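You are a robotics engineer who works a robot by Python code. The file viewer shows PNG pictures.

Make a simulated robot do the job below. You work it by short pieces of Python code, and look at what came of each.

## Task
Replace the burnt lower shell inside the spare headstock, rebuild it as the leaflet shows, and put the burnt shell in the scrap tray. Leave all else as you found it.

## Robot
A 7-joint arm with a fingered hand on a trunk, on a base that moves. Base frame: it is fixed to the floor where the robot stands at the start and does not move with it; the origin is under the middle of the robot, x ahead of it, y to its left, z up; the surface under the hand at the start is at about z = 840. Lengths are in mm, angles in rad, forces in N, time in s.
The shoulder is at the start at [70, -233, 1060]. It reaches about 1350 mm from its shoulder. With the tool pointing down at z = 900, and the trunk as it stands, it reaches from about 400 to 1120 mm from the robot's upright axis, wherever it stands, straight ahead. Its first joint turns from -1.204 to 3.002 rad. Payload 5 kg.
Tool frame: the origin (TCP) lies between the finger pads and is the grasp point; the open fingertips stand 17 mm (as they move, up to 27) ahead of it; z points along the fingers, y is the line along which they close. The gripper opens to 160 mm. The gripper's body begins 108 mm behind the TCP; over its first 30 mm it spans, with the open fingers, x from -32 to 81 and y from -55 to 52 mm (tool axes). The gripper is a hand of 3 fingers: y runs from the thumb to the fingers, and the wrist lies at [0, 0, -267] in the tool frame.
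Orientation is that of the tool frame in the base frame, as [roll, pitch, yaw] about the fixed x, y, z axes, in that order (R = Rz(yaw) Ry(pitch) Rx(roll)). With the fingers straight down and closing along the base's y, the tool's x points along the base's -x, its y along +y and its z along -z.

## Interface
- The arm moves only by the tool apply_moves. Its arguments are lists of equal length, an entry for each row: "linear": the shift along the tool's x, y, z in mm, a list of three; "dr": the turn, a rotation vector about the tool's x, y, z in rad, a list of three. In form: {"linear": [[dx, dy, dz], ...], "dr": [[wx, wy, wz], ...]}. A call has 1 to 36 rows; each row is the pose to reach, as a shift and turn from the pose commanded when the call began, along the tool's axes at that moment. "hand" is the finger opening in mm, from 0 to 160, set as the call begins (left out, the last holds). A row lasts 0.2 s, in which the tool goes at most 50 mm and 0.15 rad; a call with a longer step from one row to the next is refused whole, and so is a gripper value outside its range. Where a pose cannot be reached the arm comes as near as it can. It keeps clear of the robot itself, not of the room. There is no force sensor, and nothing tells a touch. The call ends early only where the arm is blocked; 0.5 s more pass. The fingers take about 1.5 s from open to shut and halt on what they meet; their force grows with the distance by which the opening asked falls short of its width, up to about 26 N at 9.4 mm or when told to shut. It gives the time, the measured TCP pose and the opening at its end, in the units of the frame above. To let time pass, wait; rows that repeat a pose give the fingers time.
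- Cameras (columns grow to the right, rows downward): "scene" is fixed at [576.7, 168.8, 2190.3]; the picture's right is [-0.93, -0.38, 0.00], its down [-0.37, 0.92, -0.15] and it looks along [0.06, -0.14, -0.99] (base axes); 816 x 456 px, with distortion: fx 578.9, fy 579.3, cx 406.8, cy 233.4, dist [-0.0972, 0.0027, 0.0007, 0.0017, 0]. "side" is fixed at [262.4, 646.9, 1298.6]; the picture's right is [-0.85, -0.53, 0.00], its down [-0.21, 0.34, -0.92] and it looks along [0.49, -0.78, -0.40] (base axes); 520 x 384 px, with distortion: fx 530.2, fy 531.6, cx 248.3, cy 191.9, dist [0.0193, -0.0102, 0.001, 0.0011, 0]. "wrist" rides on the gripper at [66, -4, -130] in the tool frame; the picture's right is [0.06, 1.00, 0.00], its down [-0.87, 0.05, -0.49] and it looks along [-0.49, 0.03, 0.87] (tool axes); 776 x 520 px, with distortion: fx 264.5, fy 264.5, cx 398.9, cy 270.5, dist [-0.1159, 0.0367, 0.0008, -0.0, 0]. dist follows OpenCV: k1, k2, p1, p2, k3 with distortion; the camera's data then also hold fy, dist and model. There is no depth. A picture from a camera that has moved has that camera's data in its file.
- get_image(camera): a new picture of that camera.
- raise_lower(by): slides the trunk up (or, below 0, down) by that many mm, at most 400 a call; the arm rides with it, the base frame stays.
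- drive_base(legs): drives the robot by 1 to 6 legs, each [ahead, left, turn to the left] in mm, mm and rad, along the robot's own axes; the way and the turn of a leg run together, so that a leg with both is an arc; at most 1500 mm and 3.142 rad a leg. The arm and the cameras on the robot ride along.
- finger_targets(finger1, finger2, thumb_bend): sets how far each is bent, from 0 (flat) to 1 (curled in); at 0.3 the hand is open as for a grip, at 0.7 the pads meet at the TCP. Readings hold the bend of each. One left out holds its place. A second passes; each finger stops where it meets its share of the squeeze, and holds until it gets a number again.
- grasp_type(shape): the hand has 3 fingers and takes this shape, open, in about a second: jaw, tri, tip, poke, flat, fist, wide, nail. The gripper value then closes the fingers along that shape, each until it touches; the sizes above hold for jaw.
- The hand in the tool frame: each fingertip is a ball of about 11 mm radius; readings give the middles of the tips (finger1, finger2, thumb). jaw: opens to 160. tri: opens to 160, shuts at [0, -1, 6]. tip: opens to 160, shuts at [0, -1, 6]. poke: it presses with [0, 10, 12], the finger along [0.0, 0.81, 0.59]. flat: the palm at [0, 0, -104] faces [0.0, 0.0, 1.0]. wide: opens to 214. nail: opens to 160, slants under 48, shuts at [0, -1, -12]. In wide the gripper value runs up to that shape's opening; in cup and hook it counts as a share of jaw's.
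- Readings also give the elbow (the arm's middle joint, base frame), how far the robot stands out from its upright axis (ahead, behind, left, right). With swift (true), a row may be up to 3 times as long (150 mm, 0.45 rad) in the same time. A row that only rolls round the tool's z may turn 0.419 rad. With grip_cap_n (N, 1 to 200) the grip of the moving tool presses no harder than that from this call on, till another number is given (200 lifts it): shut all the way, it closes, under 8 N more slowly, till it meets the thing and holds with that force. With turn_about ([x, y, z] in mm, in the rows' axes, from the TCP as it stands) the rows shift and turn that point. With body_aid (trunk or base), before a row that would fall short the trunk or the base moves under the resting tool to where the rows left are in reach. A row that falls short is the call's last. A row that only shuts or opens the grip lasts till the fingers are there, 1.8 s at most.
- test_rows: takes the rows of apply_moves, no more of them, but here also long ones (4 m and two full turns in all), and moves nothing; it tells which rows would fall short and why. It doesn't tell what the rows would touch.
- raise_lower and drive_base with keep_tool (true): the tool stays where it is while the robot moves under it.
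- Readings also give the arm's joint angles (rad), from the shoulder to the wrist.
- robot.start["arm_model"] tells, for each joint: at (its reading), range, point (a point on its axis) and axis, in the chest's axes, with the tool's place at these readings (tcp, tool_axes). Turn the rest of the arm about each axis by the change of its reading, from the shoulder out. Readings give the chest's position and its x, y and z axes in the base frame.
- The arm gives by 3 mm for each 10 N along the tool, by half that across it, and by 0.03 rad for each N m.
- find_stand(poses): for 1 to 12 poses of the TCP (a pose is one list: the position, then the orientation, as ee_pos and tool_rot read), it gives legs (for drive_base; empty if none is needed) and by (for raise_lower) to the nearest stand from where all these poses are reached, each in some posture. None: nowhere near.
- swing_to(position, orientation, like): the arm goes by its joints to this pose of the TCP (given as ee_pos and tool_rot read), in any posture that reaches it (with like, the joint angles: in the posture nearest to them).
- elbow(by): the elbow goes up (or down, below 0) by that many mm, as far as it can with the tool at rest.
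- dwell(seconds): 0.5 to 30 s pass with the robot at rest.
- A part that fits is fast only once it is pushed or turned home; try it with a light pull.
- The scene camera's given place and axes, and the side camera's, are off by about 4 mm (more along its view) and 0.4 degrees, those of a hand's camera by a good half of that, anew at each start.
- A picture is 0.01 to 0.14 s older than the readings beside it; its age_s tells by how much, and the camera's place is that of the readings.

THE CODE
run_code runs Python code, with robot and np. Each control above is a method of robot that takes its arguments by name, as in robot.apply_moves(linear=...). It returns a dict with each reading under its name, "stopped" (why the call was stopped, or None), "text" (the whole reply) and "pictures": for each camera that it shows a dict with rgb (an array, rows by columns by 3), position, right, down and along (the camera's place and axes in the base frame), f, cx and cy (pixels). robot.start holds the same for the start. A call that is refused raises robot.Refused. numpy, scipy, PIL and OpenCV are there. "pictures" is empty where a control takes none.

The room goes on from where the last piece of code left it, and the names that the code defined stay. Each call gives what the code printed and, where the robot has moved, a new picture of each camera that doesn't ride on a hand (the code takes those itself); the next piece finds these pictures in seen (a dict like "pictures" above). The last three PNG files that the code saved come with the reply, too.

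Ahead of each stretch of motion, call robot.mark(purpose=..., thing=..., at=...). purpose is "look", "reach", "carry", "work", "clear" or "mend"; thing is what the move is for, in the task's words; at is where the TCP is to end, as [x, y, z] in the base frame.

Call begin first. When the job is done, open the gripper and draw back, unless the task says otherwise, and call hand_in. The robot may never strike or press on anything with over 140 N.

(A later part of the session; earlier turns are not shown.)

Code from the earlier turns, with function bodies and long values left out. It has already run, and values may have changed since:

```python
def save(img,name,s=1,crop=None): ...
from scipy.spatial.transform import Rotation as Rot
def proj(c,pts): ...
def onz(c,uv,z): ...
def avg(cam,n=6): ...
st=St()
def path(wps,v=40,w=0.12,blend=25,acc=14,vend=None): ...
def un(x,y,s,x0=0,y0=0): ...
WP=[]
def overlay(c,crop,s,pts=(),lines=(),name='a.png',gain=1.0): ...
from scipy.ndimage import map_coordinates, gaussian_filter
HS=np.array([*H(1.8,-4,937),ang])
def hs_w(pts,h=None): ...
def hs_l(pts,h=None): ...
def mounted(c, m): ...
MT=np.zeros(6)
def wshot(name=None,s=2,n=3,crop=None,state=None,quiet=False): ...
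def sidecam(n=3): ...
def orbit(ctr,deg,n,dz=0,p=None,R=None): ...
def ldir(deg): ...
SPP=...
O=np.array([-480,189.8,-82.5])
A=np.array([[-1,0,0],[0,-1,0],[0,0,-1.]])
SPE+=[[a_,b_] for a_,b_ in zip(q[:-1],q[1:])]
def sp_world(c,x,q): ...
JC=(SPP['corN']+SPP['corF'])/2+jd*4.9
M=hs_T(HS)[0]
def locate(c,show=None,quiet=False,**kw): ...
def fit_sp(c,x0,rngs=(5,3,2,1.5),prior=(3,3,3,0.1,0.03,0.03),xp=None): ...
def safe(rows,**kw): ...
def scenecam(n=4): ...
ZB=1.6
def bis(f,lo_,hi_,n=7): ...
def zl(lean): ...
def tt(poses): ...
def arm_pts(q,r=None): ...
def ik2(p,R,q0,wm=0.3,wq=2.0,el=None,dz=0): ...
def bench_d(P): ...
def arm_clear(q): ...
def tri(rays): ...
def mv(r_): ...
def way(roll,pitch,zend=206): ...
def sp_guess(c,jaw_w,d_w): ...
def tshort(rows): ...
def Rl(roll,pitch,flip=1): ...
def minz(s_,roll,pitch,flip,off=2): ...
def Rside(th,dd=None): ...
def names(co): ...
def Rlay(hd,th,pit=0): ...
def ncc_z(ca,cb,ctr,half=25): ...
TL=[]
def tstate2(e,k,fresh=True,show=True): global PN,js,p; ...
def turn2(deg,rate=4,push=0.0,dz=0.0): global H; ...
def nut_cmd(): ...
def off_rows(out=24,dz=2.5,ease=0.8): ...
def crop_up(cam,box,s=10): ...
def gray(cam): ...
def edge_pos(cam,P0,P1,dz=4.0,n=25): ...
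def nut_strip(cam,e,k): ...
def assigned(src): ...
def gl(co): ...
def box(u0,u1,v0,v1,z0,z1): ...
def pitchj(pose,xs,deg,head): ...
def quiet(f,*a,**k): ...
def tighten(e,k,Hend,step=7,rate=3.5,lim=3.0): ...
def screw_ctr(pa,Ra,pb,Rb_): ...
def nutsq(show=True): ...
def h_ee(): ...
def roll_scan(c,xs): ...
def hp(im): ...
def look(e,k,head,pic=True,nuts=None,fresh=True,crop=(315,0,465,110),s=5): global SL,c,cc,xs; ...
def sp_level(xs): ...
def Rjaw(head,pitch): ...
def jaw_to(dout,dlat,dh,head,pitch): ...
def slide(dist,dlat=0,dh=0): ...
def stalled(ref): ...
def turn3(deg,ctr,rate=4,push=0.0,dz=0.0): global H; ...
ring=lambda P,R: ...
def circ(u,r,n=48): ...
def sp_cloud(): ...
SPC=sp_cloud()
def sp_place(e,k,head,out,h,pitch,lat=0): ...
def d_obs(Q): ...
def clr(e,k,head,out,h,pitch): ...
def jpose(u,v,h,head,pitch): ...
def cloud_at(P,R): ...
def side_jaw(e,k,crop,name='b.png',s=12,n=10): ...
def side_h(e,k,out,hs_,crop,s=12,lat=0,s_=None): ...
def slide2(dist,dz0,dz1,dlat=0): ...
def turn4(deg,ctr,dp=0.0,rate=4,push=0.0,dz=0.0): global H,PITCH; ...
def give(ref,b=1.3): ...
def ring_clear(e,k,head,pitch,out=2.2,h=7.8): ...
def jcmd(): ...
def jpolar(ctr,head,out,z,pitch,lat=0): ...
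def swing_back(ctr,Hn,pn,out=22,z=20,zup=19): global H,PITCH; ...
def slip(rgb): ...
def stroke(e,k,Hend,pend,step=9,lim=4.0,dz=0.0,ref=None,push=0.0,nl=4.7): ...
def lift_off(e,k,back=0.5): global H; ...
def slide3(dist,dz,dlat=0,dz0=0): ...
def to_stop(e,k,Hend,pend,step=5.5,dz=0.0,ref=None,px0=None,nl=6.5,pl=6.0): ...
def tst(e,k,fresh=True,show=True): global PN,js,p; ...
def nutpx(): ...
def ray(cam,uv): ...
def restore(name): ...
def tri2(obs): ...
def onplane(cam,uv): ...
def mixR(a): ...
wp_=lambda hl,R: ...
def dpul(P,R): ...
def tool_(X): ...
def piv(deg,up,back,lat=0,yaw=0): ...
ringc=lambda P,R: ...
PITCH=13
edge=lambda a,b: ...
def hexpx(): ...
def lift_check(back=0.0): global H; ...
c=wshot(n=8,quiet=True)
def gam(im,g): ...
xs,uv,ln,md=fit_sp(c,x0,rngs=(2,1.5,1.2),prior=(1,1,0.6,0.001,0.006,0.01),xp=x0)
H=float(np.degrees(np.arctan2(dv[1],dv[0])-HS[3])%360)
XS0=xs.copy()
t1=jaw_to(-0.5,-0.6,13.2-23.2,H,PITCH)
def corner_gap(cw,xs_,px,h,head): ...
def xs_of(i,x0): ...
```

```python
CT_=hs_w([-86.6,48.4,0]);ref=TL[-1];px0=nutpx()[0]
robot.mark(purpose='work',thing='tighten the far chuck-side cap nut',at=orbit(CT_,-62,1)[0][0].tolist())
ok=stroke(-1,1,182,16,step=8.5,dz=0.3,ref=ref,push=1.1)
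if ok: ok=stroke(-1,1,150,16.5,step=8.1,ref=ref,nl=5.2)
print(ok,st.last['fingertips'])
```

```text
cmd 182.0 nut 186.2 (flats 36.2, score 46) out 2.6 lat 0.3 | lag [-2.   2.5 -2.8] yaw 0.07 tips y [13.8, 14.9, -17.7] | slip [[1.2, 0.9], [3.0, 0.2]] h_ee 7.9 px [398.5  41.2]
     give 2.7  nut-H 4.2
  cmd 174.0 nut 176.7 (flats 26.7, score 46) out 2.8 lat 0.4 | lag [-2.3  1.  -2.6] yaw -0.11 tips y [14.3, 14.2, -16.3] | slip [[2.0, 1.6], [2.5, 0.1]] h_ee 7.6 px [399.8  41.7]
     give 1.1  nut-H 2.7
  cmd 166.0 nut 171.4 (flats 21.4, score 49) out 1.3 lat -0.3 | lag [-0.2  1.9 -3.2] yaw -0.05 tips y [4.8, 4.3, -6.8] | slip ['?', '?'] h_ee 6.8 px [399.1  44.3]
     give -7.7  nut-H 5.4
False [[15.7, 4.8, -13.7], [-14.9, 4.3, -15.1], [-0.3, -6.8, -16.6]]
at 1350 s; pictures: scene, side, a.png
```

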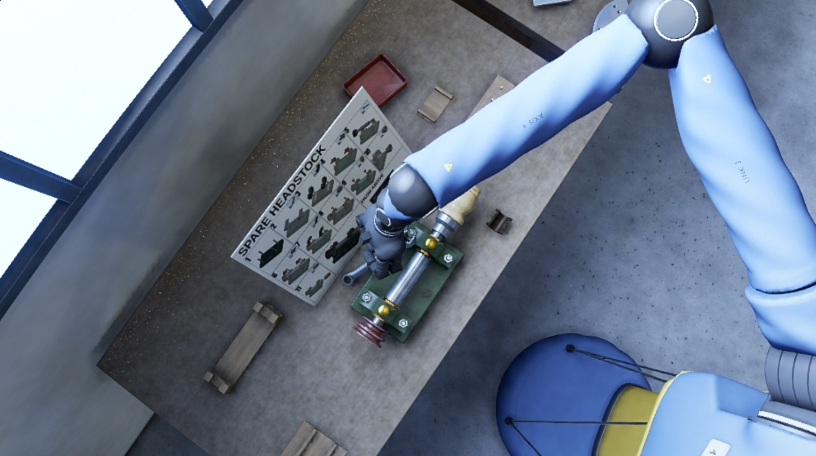

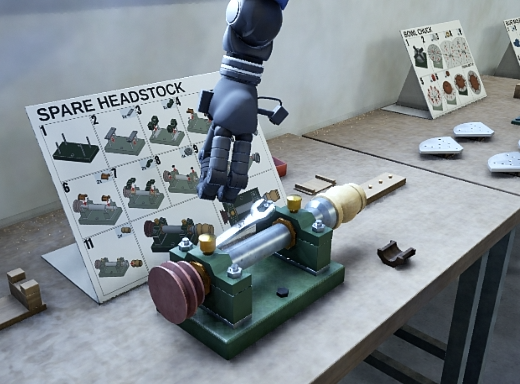

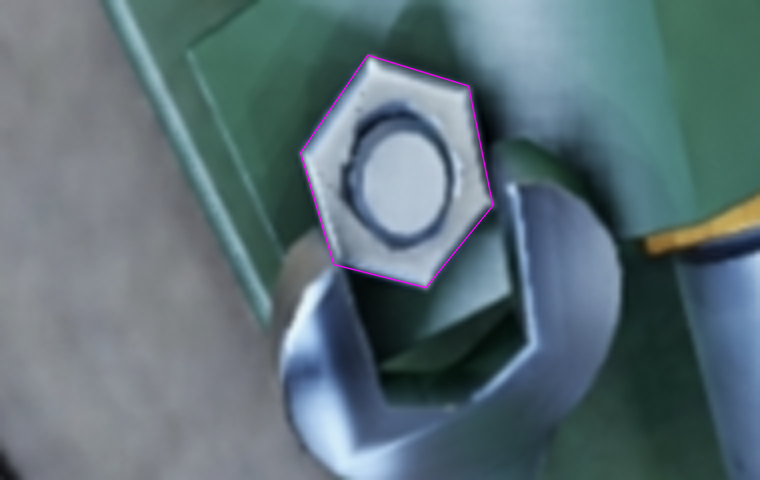

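```python
sc2=scenecam(14);s_=sidecam(14)
save(sc2['rgb'],'a.png',9,(310,200,460,320))
save(s_['rgb'],'b.png',9,(150,170,320,280))
c=wshot('c.png',2,n=5)
```

```text
pic 444 tcp local [ 1.71 91.87 34.19] off cmd [ 1.36 -0.5   2.77] rot [ 1.4 -5.3 -1.4]
at 1355 s; pictures: a.png, b.png, c.png
```

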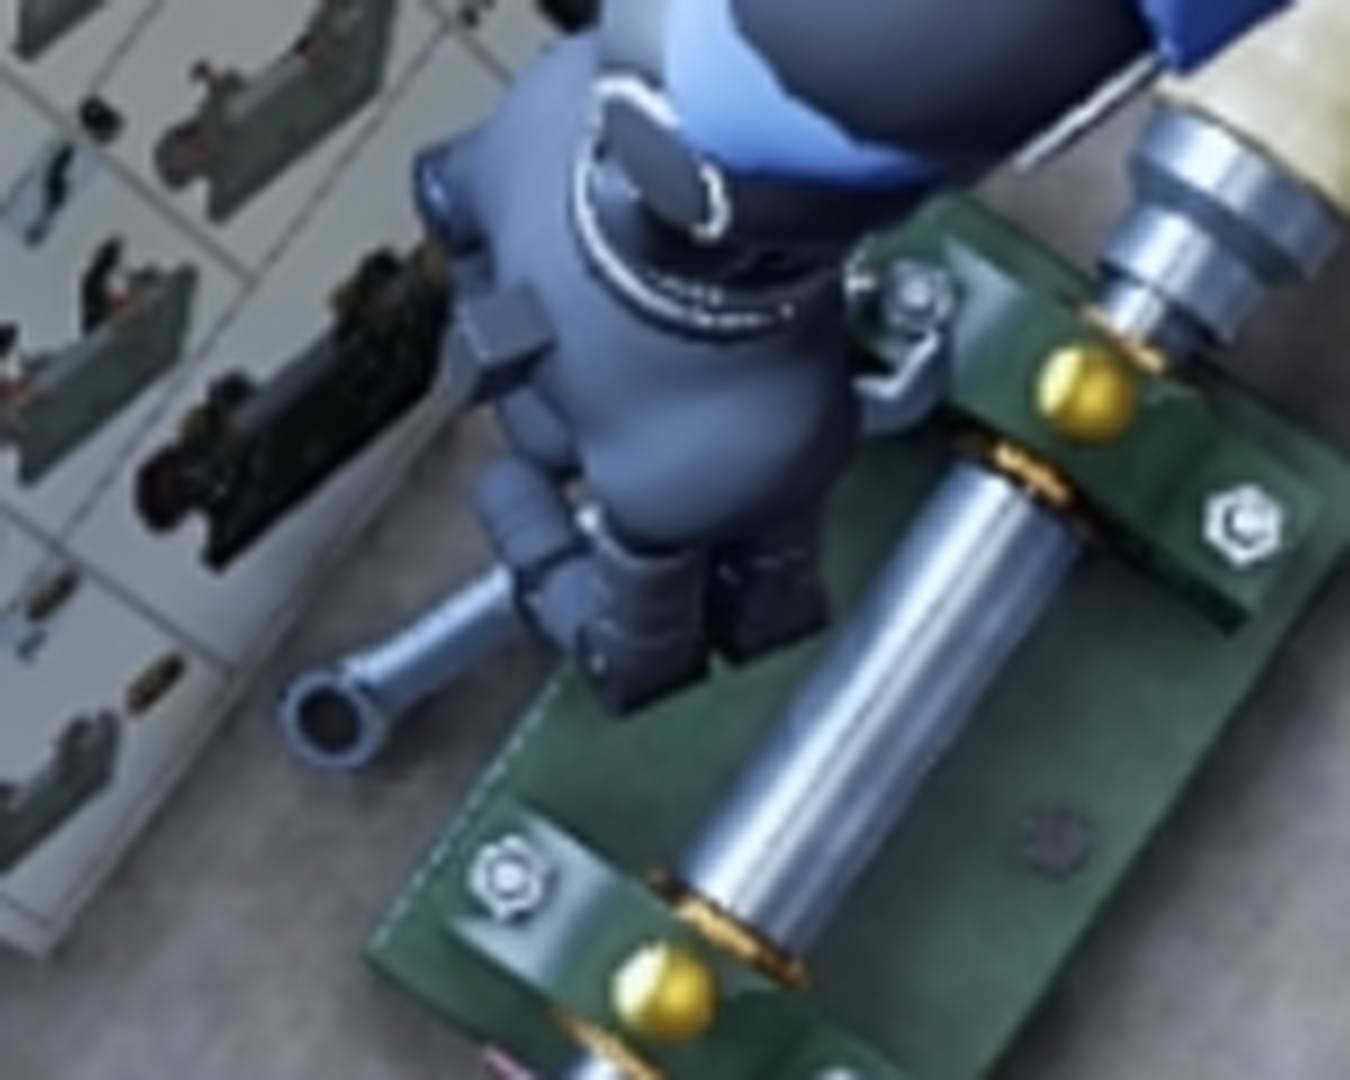

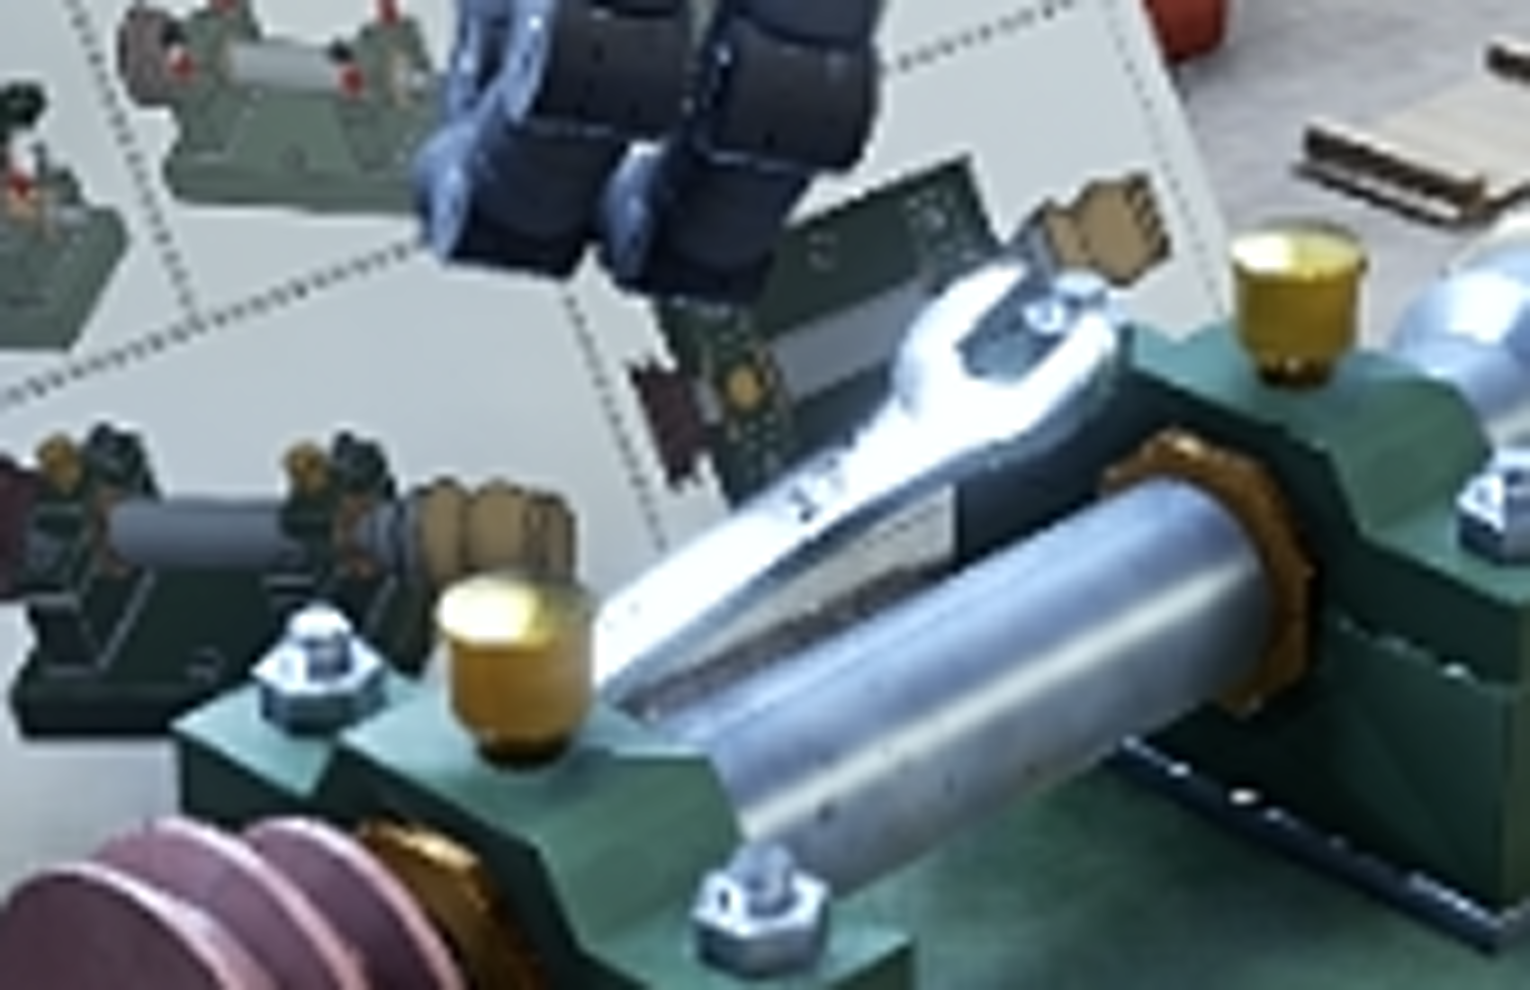

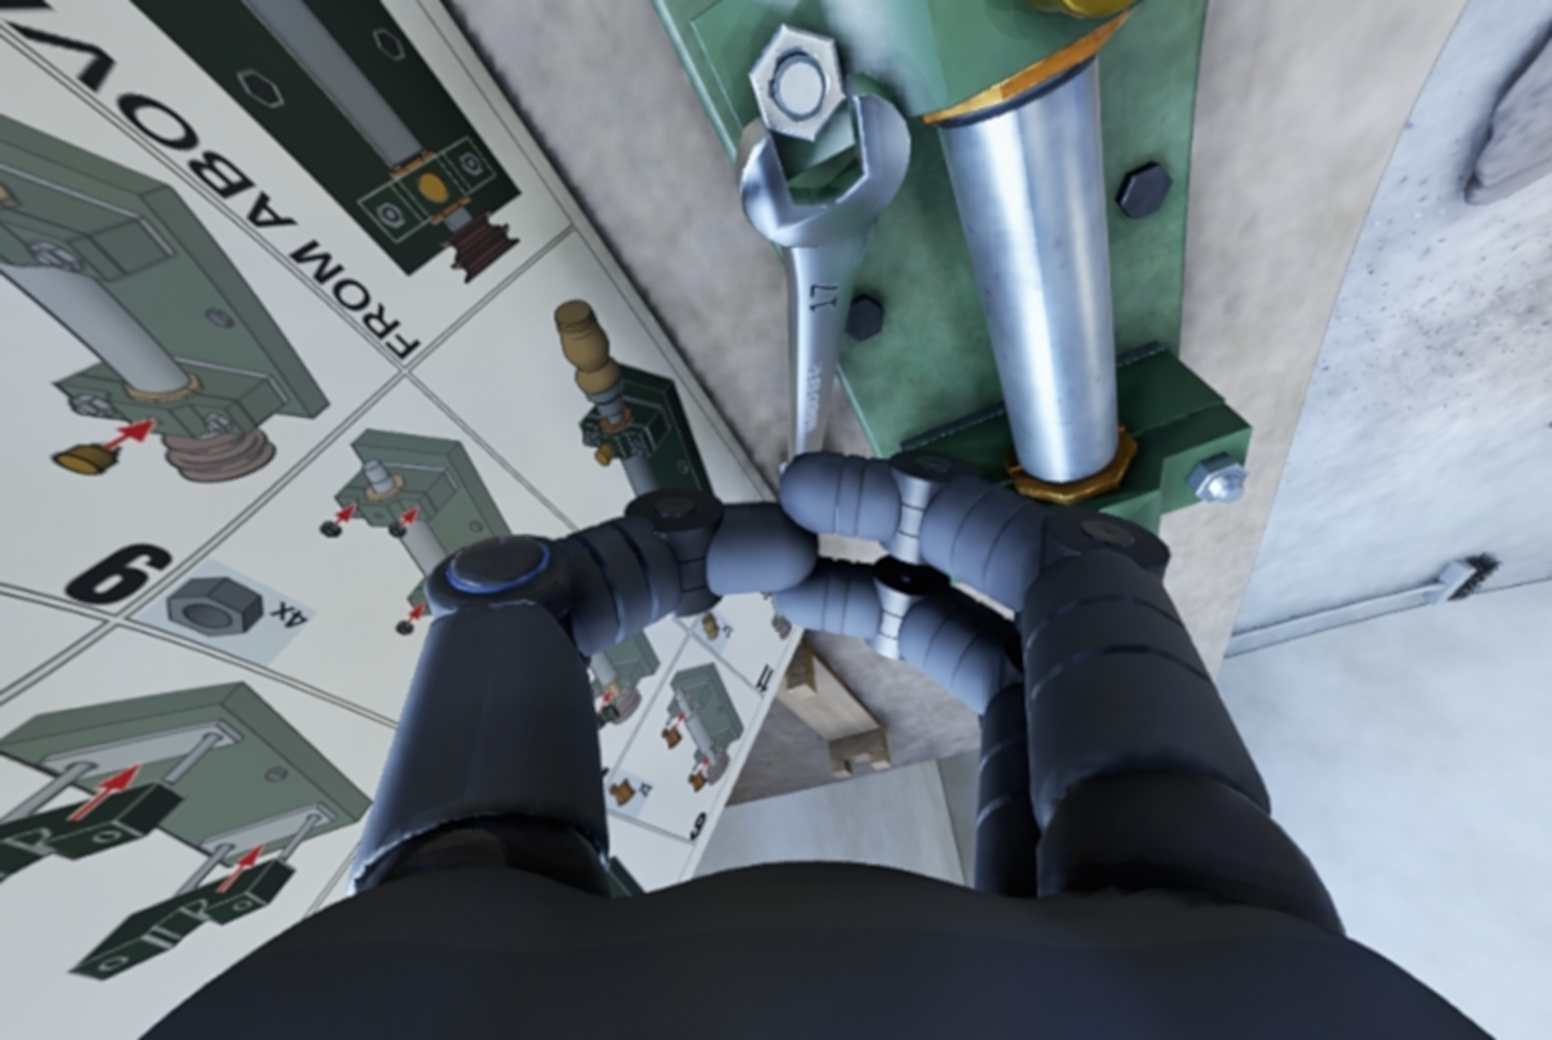

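```python
cc=locate(c,nuts=())
from scipy.optimize import least_squares
def spw(x,q): return hs_w(x[:3])+M@Rot.from_rotvec(x[3:]).as_matrix()@(np.array(q)-O)
obs=[(sc2,un(328,717,9,310,200),SPP['ring']),(sc2,un(933,335,9,310,200),SPP['tipF']),(sc2,un(890,392,9,310,200),SPP['corF']),
     (s_,un(1020,265,9,150,170),SPP['tipN']),(s_,un(1100,320,9,150,170),SPP['tipF']),(s_,un(958,345,9,150,170),SPP['corN']),(s_,un(1020,376,9,150,170),SPP['corF']),(s_,un(808,497,9,150,170),SPP['one']+[-3,0,0]),
     (cc,un(856,96,2),SPP['tipF']),(cc,un(864,173,2),SPP['corF']),(cc,un(790,202,2),SPP['corN']),(cc,un(824,298,2),SPP['one']+[-3,0,0])]
def res(x): return np.concatenate([proj(cam,[spw(x,q)])[0]-uv for cam,uv,q in obs])
x0=np.concatenate([[-65,52,-2],(Rot.from_euler('z',25,degrees=True)*Rot.from_euler('y',30,degrees=True)).as_rotvec()])
r_=least_squares(res,x0,loss='soft_l1');XW=r_.x;print(XW[:3],np.round(res(XW).reshape(-1,2),1).tolist())
Rs=Rot.from_rotvec(XW[3:]).as_matrix();print('axis',Rs[:,0],'cross',Rs[:,1],'slope',np.degrees(np.arcsin(Rs[2,0])),'roll',np.degrees(np.arcsin(Rs[2,1])))
print('ring',hs_l(spw(XW,[-296,189,-82.7])),'mid',hs_l(spw(XW,[-382,188,-82.7])))
def spl(cam): return [proj(cam,[spw(XW,q) for q in e]) for e in [[SPP['tipN'],SPP['corN']],[SPP['tipF'],SPP['corF']]]+SPE]
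overlay(cc,(340,20,480,260),4,lines=spl(cc),name='a.png');overlay(s_,(200,185,300,260),10,lines=spl(s_),name='b.png');overlay(sc2,(330,220,430,295),10,lines=spl(sc2),name='c.png')
```

```text
fit: tcp shift [ 0.66 -1.45 -0.92] rot [-1.98  2.93  4.41] n 196 md 0.21
[-66.08  47.5   11.5 ] [[8.2, 4.2], [1.3, 2.7], [-1.3, -0.5], [3.5, -0.7], [0.2, 3.2], [0.2, -3.4], [-1.7, 2.3], [0.3, 0.3], [9.5, -1.8], [-6.7, 2.7], [-0.1, 0.3], [-1.0, 0.1]]
axis [ 0.79  0.26 -0.56] cross [ 0.   -0.91 -0.42] slope -34.05566233748005 roll -24.679279317118063
ring [ 78.77  96.03 -91.06] mid [ 11.12  74.56 -42.49]
at 1355 s; pictures: a.png, b.png, c.png
```

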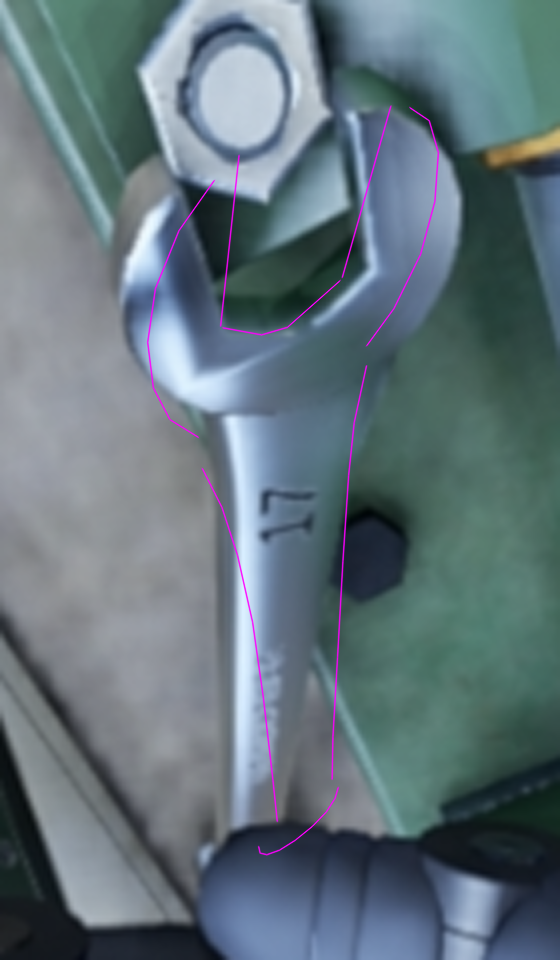

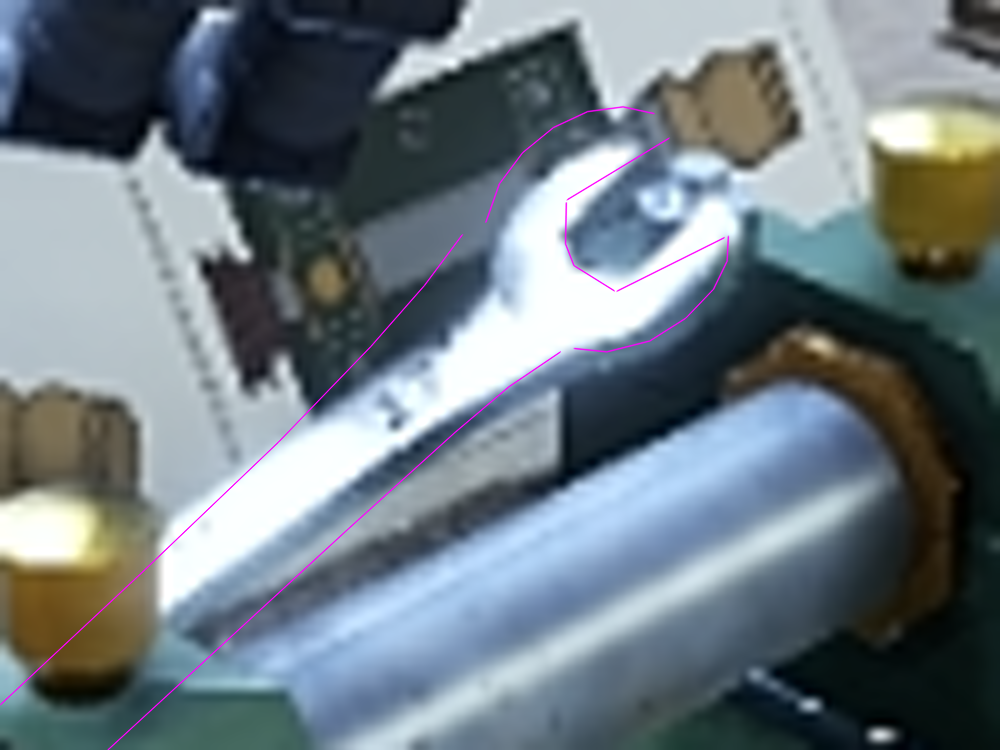

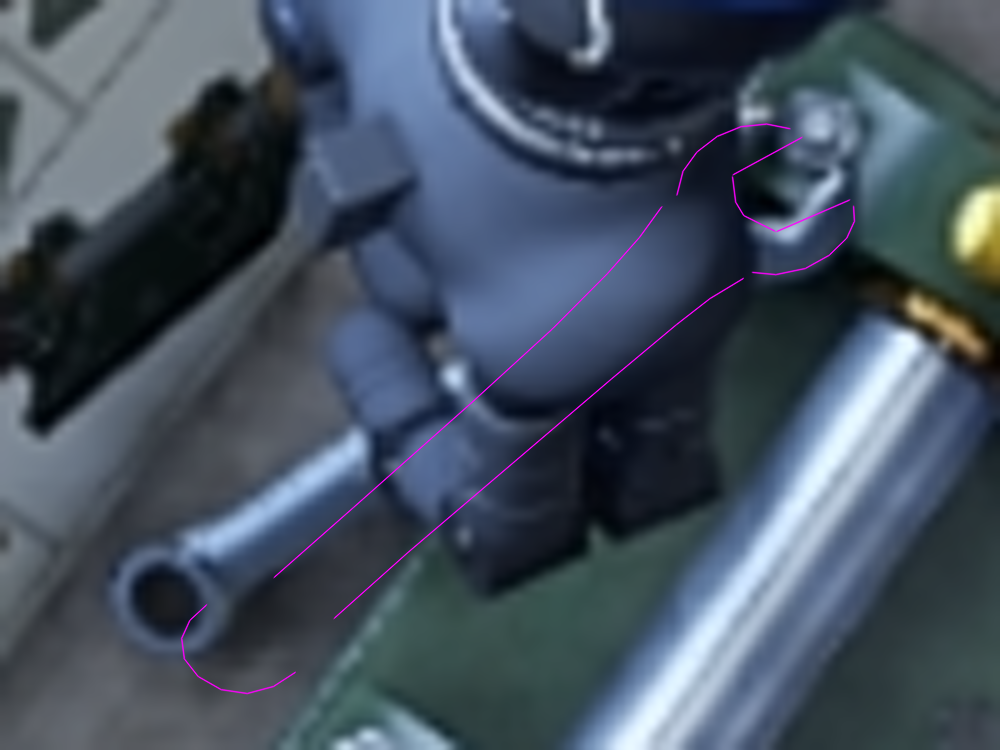

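```python
obs=[(sc2,un(328,717,9,310,200),SPP['ring']),(sc2,un(933,335,9,310,200),SPP['tipN']),(sc2,un(890,392,9,310,200),SPP['corN']),
     (s_,un(1020,265,9,150,170),SPP['tipF']),(s_,un(1100,320,9,150,170),SPP['tipN']),(s_,un(958,345,9,150,170),SPP['corF']),(s_,un(1020,376,9,150,170),SPP['corN']),(s_,un(808,497,9,150,170),SPP['one']+[-3,0,0]),
     (cc,un(856,96,2),SPP['tipN']),(cc,un(864,173,2),SPP['corN']),(cc,un(790,202,2),SPP['corF']),(cc,un(824,298,2),SPP['one']+[-3,0,0]),(cc,un(813,372,2),SPP['E'])]
r_=least_squares(res,x0,loss='soft_l1');XW=r_.x;print(XW[:3],np.round(res(XW).reshape(-1,2),1).tolist())
Rs=Rot.from_rotvec(XW[3:]).as_matrix();print('axis',Rs[:,0],'cross',Rs[:,1],'slope',np.degrees(np.arcsin(Rs[2,0])),'roll',np.degrees(np.arcsin(Rs[2,1])))
print('ring',hs_l(spw(XW,[-296,189,-82.7])),'mid',hs_l(spw(XW,[-382,188,-82.7])))
overlay(cc,(340,20,480,260),4,lines=spl(cc),name='a.png');overlay(s_,(200,185,300,260),10,lines=spl(s_),name='b.png');overlay(sc2,(330,220,430,295),10,lines=spl(sc2),name='c.png')
```

```text
[-69.72  49.     5.81] [[0.3, 0.6], [0.5, 0.5], [-0.1, -0.1], [0.2, 0.7], [-0.6, -1.2], [-0.5, 0.0], [-0.1, 0.6], [-0.1, 0.1], [0.5, -2.2], [0.2, 0.4], [-0.4, 0.4], [-1.3, 1.6], [0.2, -0.9]]
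axis [ 0.8   0.37 -0.48] cross [-0.34  0.93  0.15] slope -28.54407506891556 roll 8.522632500091937
ring [ 77.45 115.44 -82.4 ] mid [  9.08  83.11 -41.46]
at 1355 s; pictures: a.png, b.png, c.png
```

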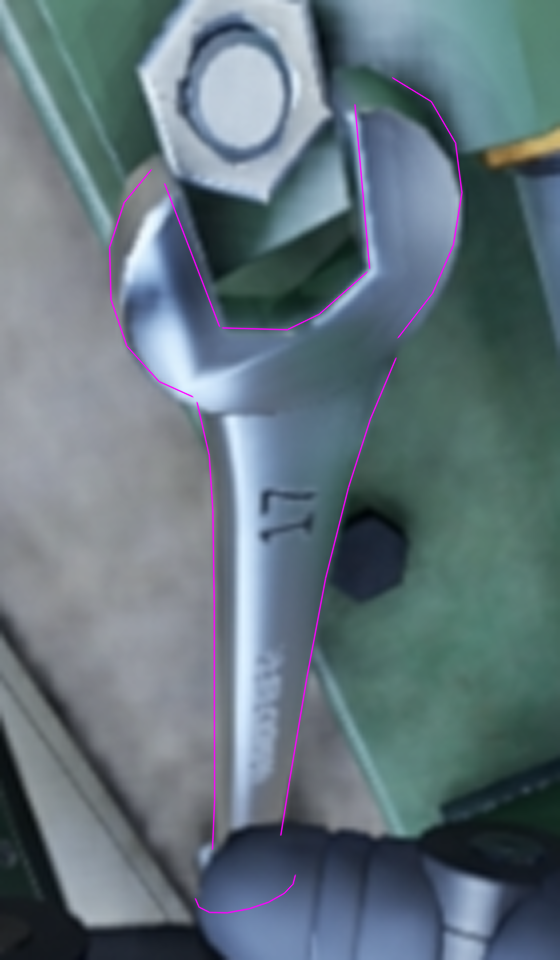

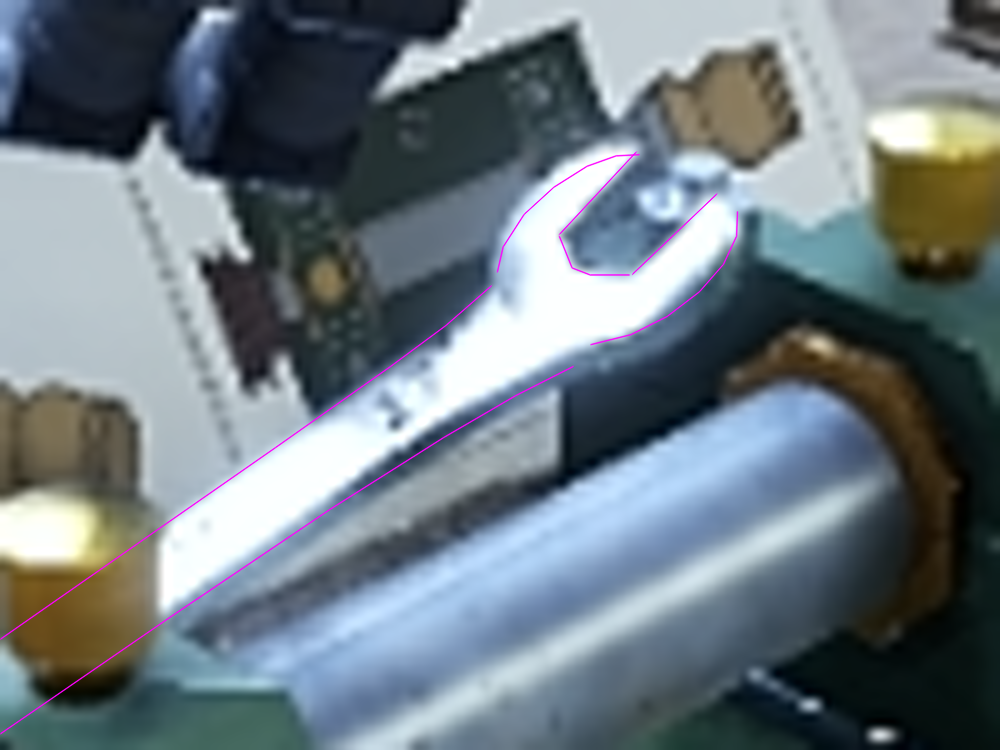

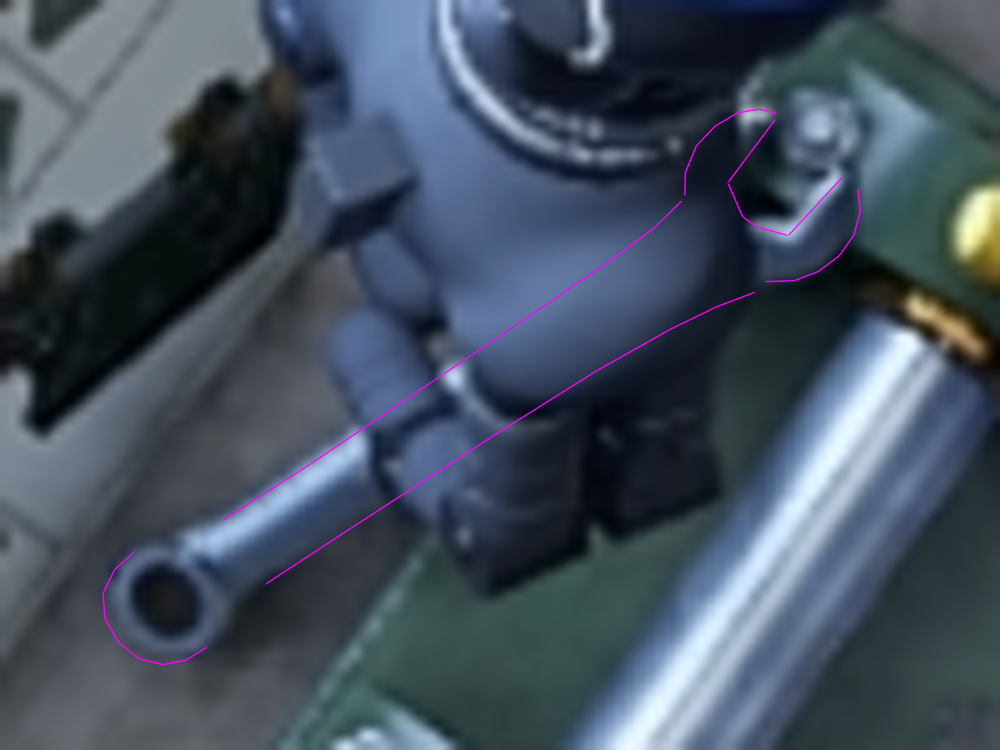

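```python
import inspect
print(SPP);print(O,A,JC);print({k:np.array(v).shape for k,v in SPC.items()})
c=wshot('w.png',2)
s=avg('side',3);save(s['rgb'],'side.png',2)
sc=avg('scene',3);save(sc['rgb'],'scene.png',2)
```

```text
{'tipN': array([-495.53,  184.01,  -79.3 ]), 'tipF': array([-490.47,  202.51,  -79.3 ]), 'corN': array([-477.42,  180.07,  -79.3 ]), 'corF': array([-472.82,  196.99,  -79.3 ]), 'sh': array([-463.74,  172.95,  -81.  ]), 'one': array([-433.59,  187.15,  -80.  ]), 'ring': array([-295.9,  188.9,  -78.2]), 'back': array([-458.77,  189.46,  -79.3 ]), 'G': array([-354.38,  188.03,  -80.  ]), 'E': array([-401.15,  187.85,  -80.  ])}
[-480.   189.8  -82.5] [[-1.  0.  0.]
 [ 0. -1.  0.]
 [ 0.  0. -1.]] [-479.85  189.78  -82.7 ]
{'head': (128, 3), 'shank': (240, 3), 'ring': (72, 3)}
pic 445 tcp local [ 1.68 91.77 34.19] off cmd [ 1.34 -0.59  2.77] rot [ 1.4 -5.3 -1.4]
at 1359 s; pictures: w.png, side.png, scene.png
```

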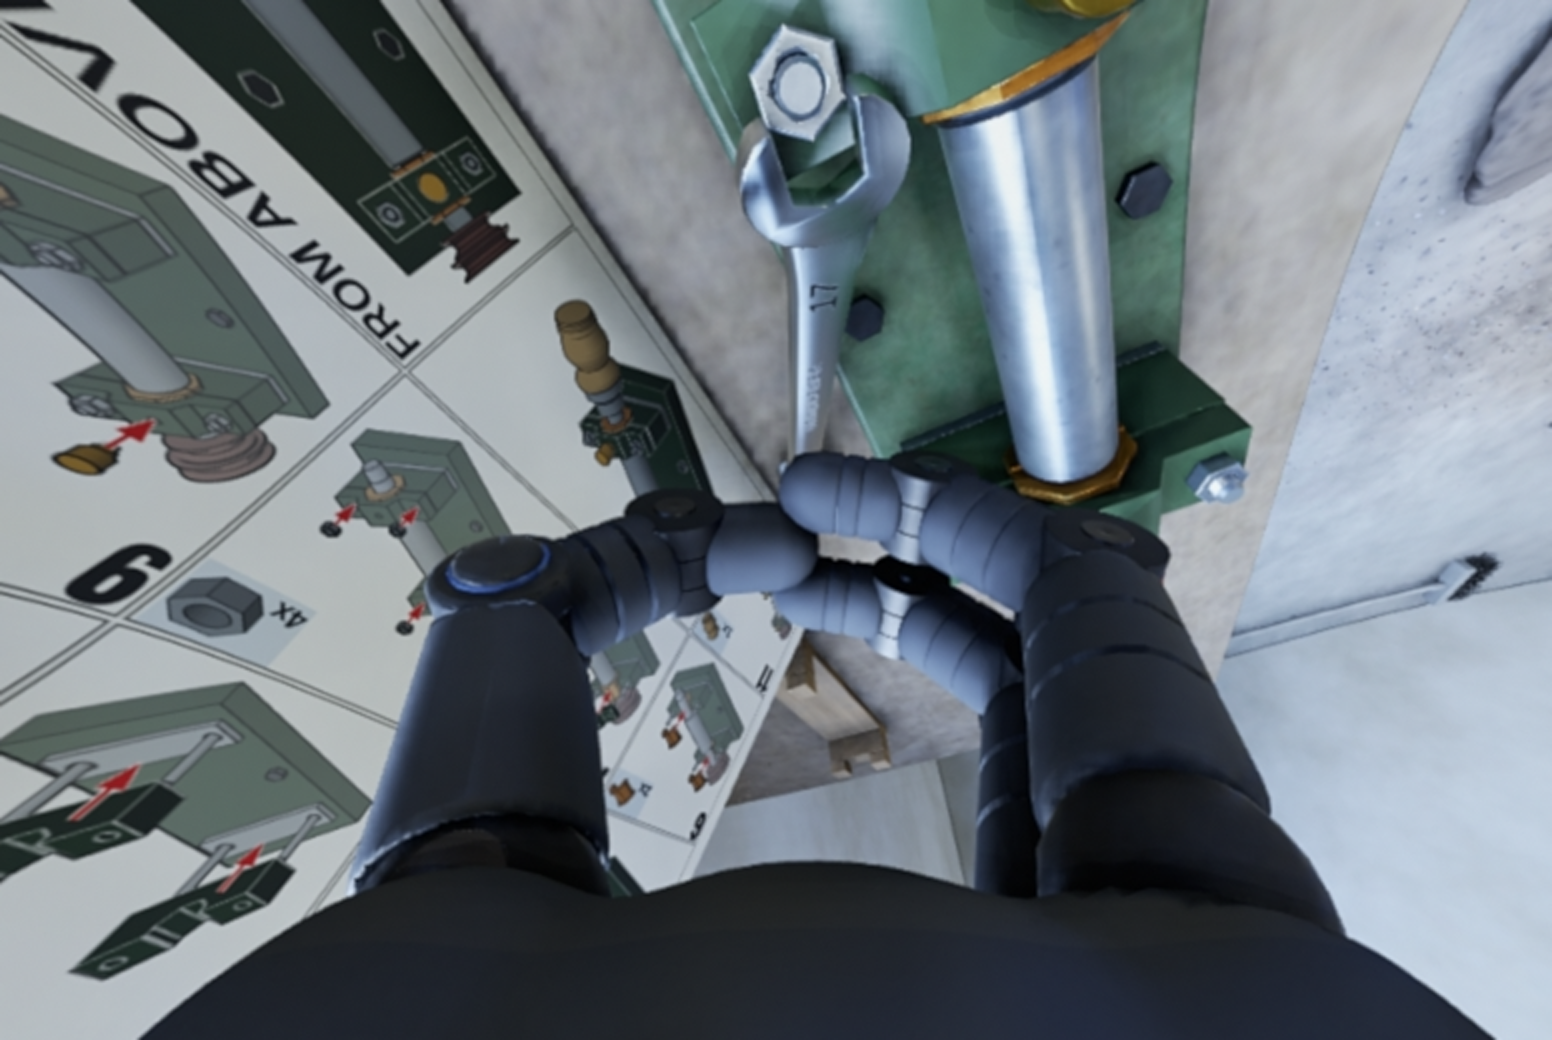

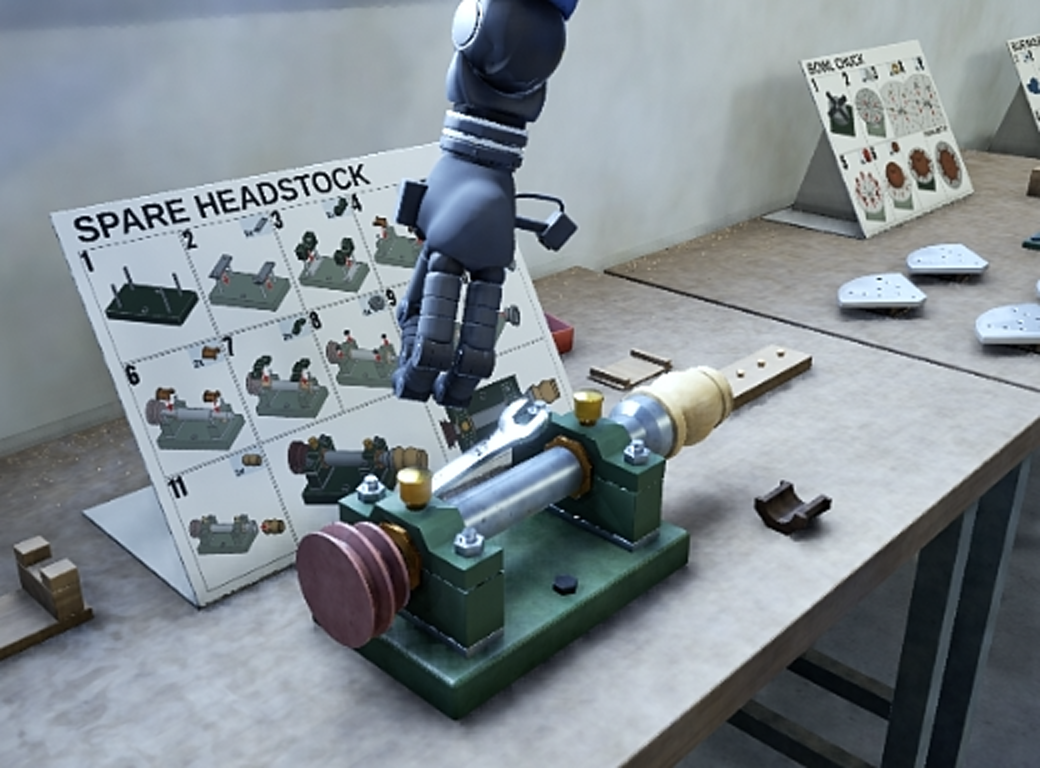

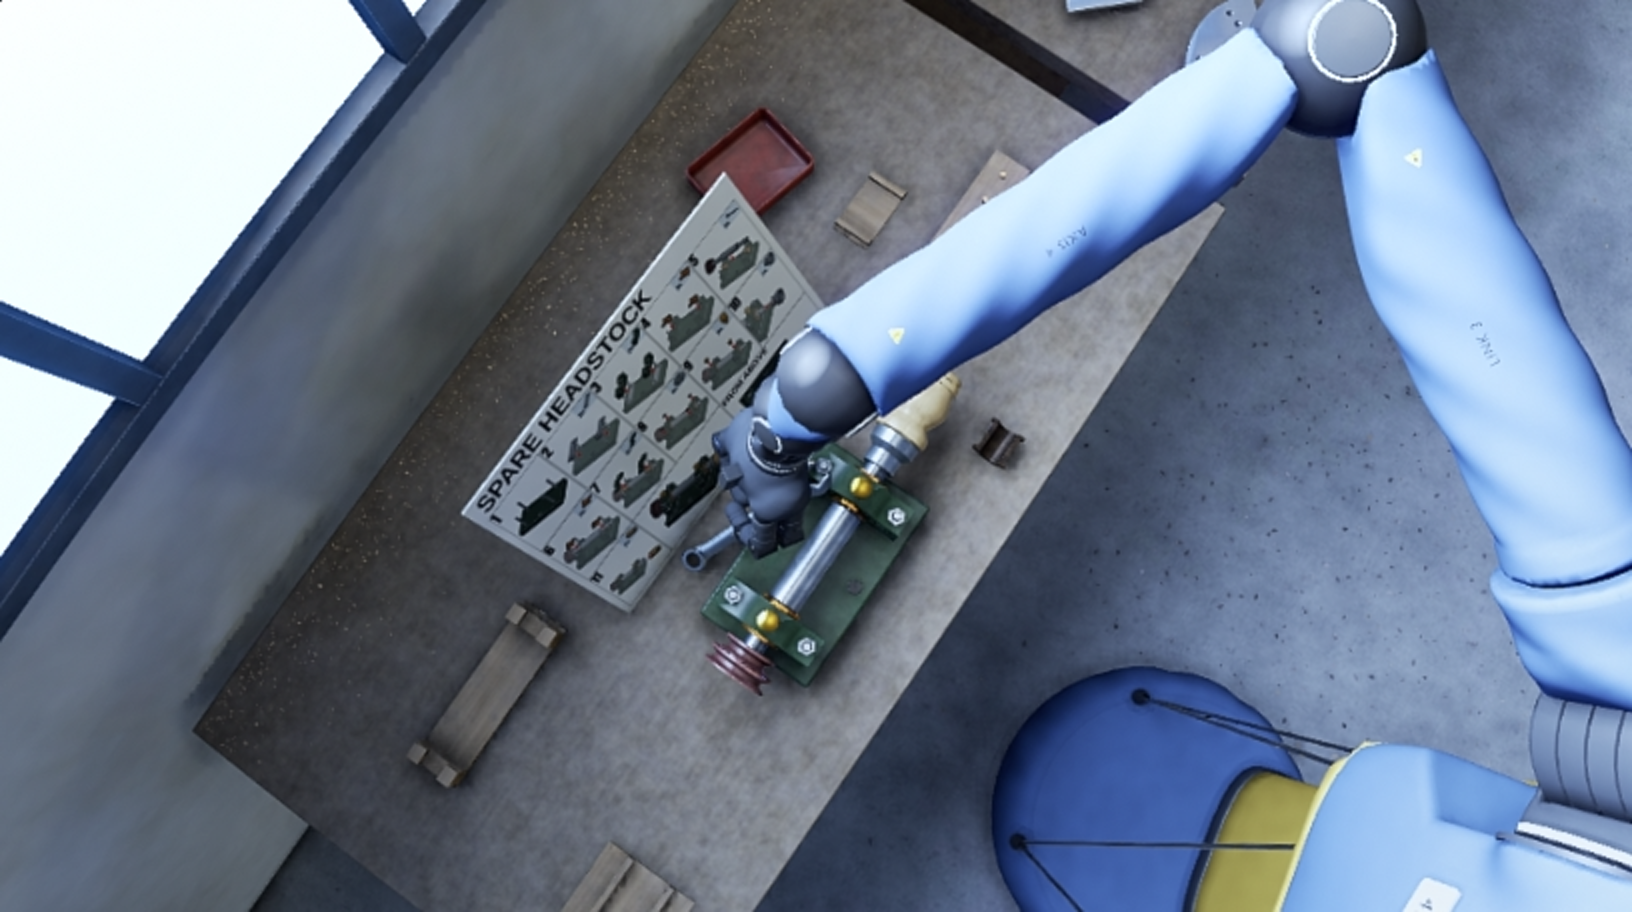

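```python
print(xs,XS0)
for i in range(len(WP)-150,len(WP)):
    t_=np.array(WP[i]['tips']);g_=(t_[0,1]+t_[1,1])/2-t_[2,1]
    if 38<g_<56: print(i,np.round(t_,1).tolist(),round(g_,1),np.round(hs_l(WP[i]['tcp']),0))
import linecache
ks=sorted([int(k[4:]) for k in linecache.cache if k.startswith('code') and k[4:].isdigit()]);print(ks[-5:])
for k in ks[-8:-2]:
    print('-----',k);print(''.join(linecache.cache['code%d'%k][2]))
```

```text
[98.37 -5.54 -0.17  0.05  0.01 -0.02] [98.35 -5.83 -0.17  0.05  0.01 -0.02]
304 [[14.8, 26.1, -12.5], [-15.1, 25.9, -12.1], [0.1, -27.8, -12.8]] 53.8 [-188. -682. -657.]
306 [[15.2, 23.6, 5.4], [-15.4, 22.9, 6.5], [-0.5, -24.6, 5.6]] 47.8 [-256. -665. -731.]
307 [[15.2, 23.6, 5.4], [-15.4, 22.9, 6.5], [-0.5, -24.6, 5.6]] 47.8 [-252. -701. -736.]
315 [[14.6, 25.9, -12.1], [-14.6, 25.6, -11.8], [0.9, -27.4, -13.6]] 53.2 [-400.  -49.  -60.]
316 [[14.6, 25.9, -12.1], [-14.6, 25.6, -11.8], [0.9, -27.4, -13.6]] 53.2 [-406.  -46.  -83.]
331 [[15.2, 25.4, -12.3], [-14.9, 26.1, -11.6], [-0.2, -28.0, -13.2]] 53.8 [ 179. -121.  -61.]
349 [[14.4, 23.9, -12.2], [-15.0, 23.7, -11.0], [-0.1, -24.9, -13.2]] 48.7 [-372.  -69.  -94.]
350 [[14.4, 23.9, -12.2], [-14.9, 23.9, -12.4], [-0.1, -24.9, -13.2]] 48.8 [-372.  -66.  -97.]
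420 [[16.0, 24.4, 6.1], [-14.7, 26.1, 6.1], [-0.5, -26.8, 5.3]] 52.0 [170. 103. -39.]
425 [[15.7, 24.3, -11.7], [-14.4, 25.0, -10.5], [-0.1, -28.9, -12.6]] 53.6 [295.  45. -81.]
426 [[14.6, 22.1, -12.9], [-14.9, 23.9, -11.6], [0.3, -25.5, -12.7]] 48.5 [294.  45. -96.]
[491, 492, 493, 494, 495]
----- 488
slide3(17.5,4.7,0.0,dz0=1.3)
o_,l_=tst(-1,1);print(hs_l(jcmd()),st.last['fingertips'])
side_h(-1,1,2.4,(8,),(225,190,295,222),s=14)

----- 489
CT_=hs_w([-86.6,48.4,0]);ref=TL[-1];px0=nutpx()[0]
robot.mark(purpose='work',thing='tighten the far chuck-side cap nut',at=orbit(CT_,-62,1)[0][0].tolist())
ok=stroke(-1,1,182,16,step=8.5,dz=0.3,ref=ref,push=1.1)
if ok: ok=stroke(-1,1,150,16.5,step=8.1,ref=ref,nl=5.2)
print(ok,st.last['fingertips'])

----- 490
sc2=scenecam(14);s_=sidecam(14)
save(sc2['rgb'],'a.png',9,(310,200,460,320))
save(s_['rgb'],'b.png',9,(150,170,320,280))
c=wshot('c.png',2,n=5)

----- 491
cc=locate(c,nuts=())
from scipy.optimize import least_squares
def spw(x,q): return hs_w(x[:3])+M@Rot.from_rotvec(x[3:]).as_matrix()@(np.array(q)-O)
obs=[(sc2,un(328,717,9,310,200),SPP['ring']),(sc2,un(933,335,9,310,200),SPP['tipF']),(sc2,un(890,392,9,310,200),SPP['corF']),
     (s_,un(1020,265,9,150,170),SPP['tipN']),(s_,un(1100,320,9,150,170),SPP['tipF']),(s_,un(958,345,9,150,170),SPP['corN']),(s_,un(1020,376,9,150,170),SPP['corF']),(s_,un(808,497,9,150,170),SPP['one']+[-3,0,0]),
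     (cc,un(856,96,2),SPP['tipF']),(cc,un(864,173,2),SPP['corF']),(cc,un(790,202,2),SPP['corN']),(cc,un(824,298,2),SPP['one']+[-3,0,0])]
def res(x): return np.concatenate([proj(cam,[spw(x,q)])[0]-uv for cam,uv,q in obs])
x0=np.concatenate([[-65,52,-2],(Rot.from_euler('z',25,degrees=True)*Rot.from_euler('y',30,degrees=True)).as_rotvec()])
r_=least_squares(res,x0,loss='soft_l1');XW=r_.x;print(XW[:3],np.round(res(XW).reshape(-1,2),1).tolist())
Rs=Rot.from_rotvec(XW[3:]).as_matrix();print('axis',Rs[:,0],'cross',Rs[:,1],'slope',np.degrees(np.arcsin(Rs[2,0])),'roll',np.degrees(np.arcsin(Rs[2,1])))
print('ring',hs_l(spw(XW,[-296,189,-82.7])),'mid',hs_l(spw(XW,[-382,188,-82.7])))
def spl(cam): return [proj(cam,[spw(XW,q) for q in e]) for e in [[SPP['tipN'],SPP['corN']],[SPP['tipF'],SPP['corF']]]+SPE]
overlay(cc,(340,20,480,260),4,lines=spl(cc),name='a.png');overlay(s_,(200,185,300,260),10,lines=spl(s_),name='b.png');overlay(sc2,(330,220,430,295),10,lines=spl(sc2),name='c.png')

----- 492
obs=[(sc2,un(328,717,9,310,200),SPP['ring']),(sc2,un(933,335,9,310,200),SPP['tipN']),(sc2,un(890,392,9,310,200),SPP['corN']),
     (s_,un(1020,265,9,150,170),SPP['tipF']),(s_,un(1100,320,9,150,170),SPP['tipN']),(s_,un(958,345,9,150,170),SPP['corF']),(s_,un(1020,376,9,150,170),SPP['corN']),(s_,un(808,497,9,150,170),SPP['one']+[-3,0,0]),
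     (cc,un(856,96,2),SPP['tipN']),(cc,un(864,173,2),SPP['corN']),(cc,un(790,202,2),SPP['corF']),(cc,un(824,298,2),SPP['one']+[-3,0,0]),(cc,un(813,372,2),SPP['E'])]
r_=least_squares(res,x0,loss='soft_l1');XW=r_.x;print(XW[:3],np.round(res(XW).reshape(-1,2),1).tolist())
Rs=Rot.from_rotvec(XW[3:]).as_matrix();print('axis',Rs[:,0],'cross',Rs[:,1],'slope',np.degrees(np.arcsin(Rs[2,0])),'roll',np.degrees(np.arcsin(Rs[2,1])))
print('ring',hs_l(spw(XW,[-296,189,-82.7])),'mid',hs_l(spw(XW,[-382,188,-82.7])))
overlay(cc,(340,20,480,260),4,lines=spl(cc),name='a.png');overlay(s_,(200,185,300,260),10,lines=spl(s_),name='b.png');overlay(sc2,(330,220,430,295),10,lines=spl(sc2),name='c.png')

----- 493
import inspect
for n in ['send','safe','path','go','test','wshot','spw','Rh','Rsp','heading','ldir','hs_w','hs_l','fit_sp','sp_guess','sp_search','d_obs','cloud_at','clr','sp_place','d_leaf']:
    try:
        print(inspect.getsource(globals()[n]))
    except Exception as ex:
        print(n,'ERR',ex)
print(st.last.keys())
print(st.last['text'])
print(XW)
at 1359 s; pictures: none, as the robot has not moved
```

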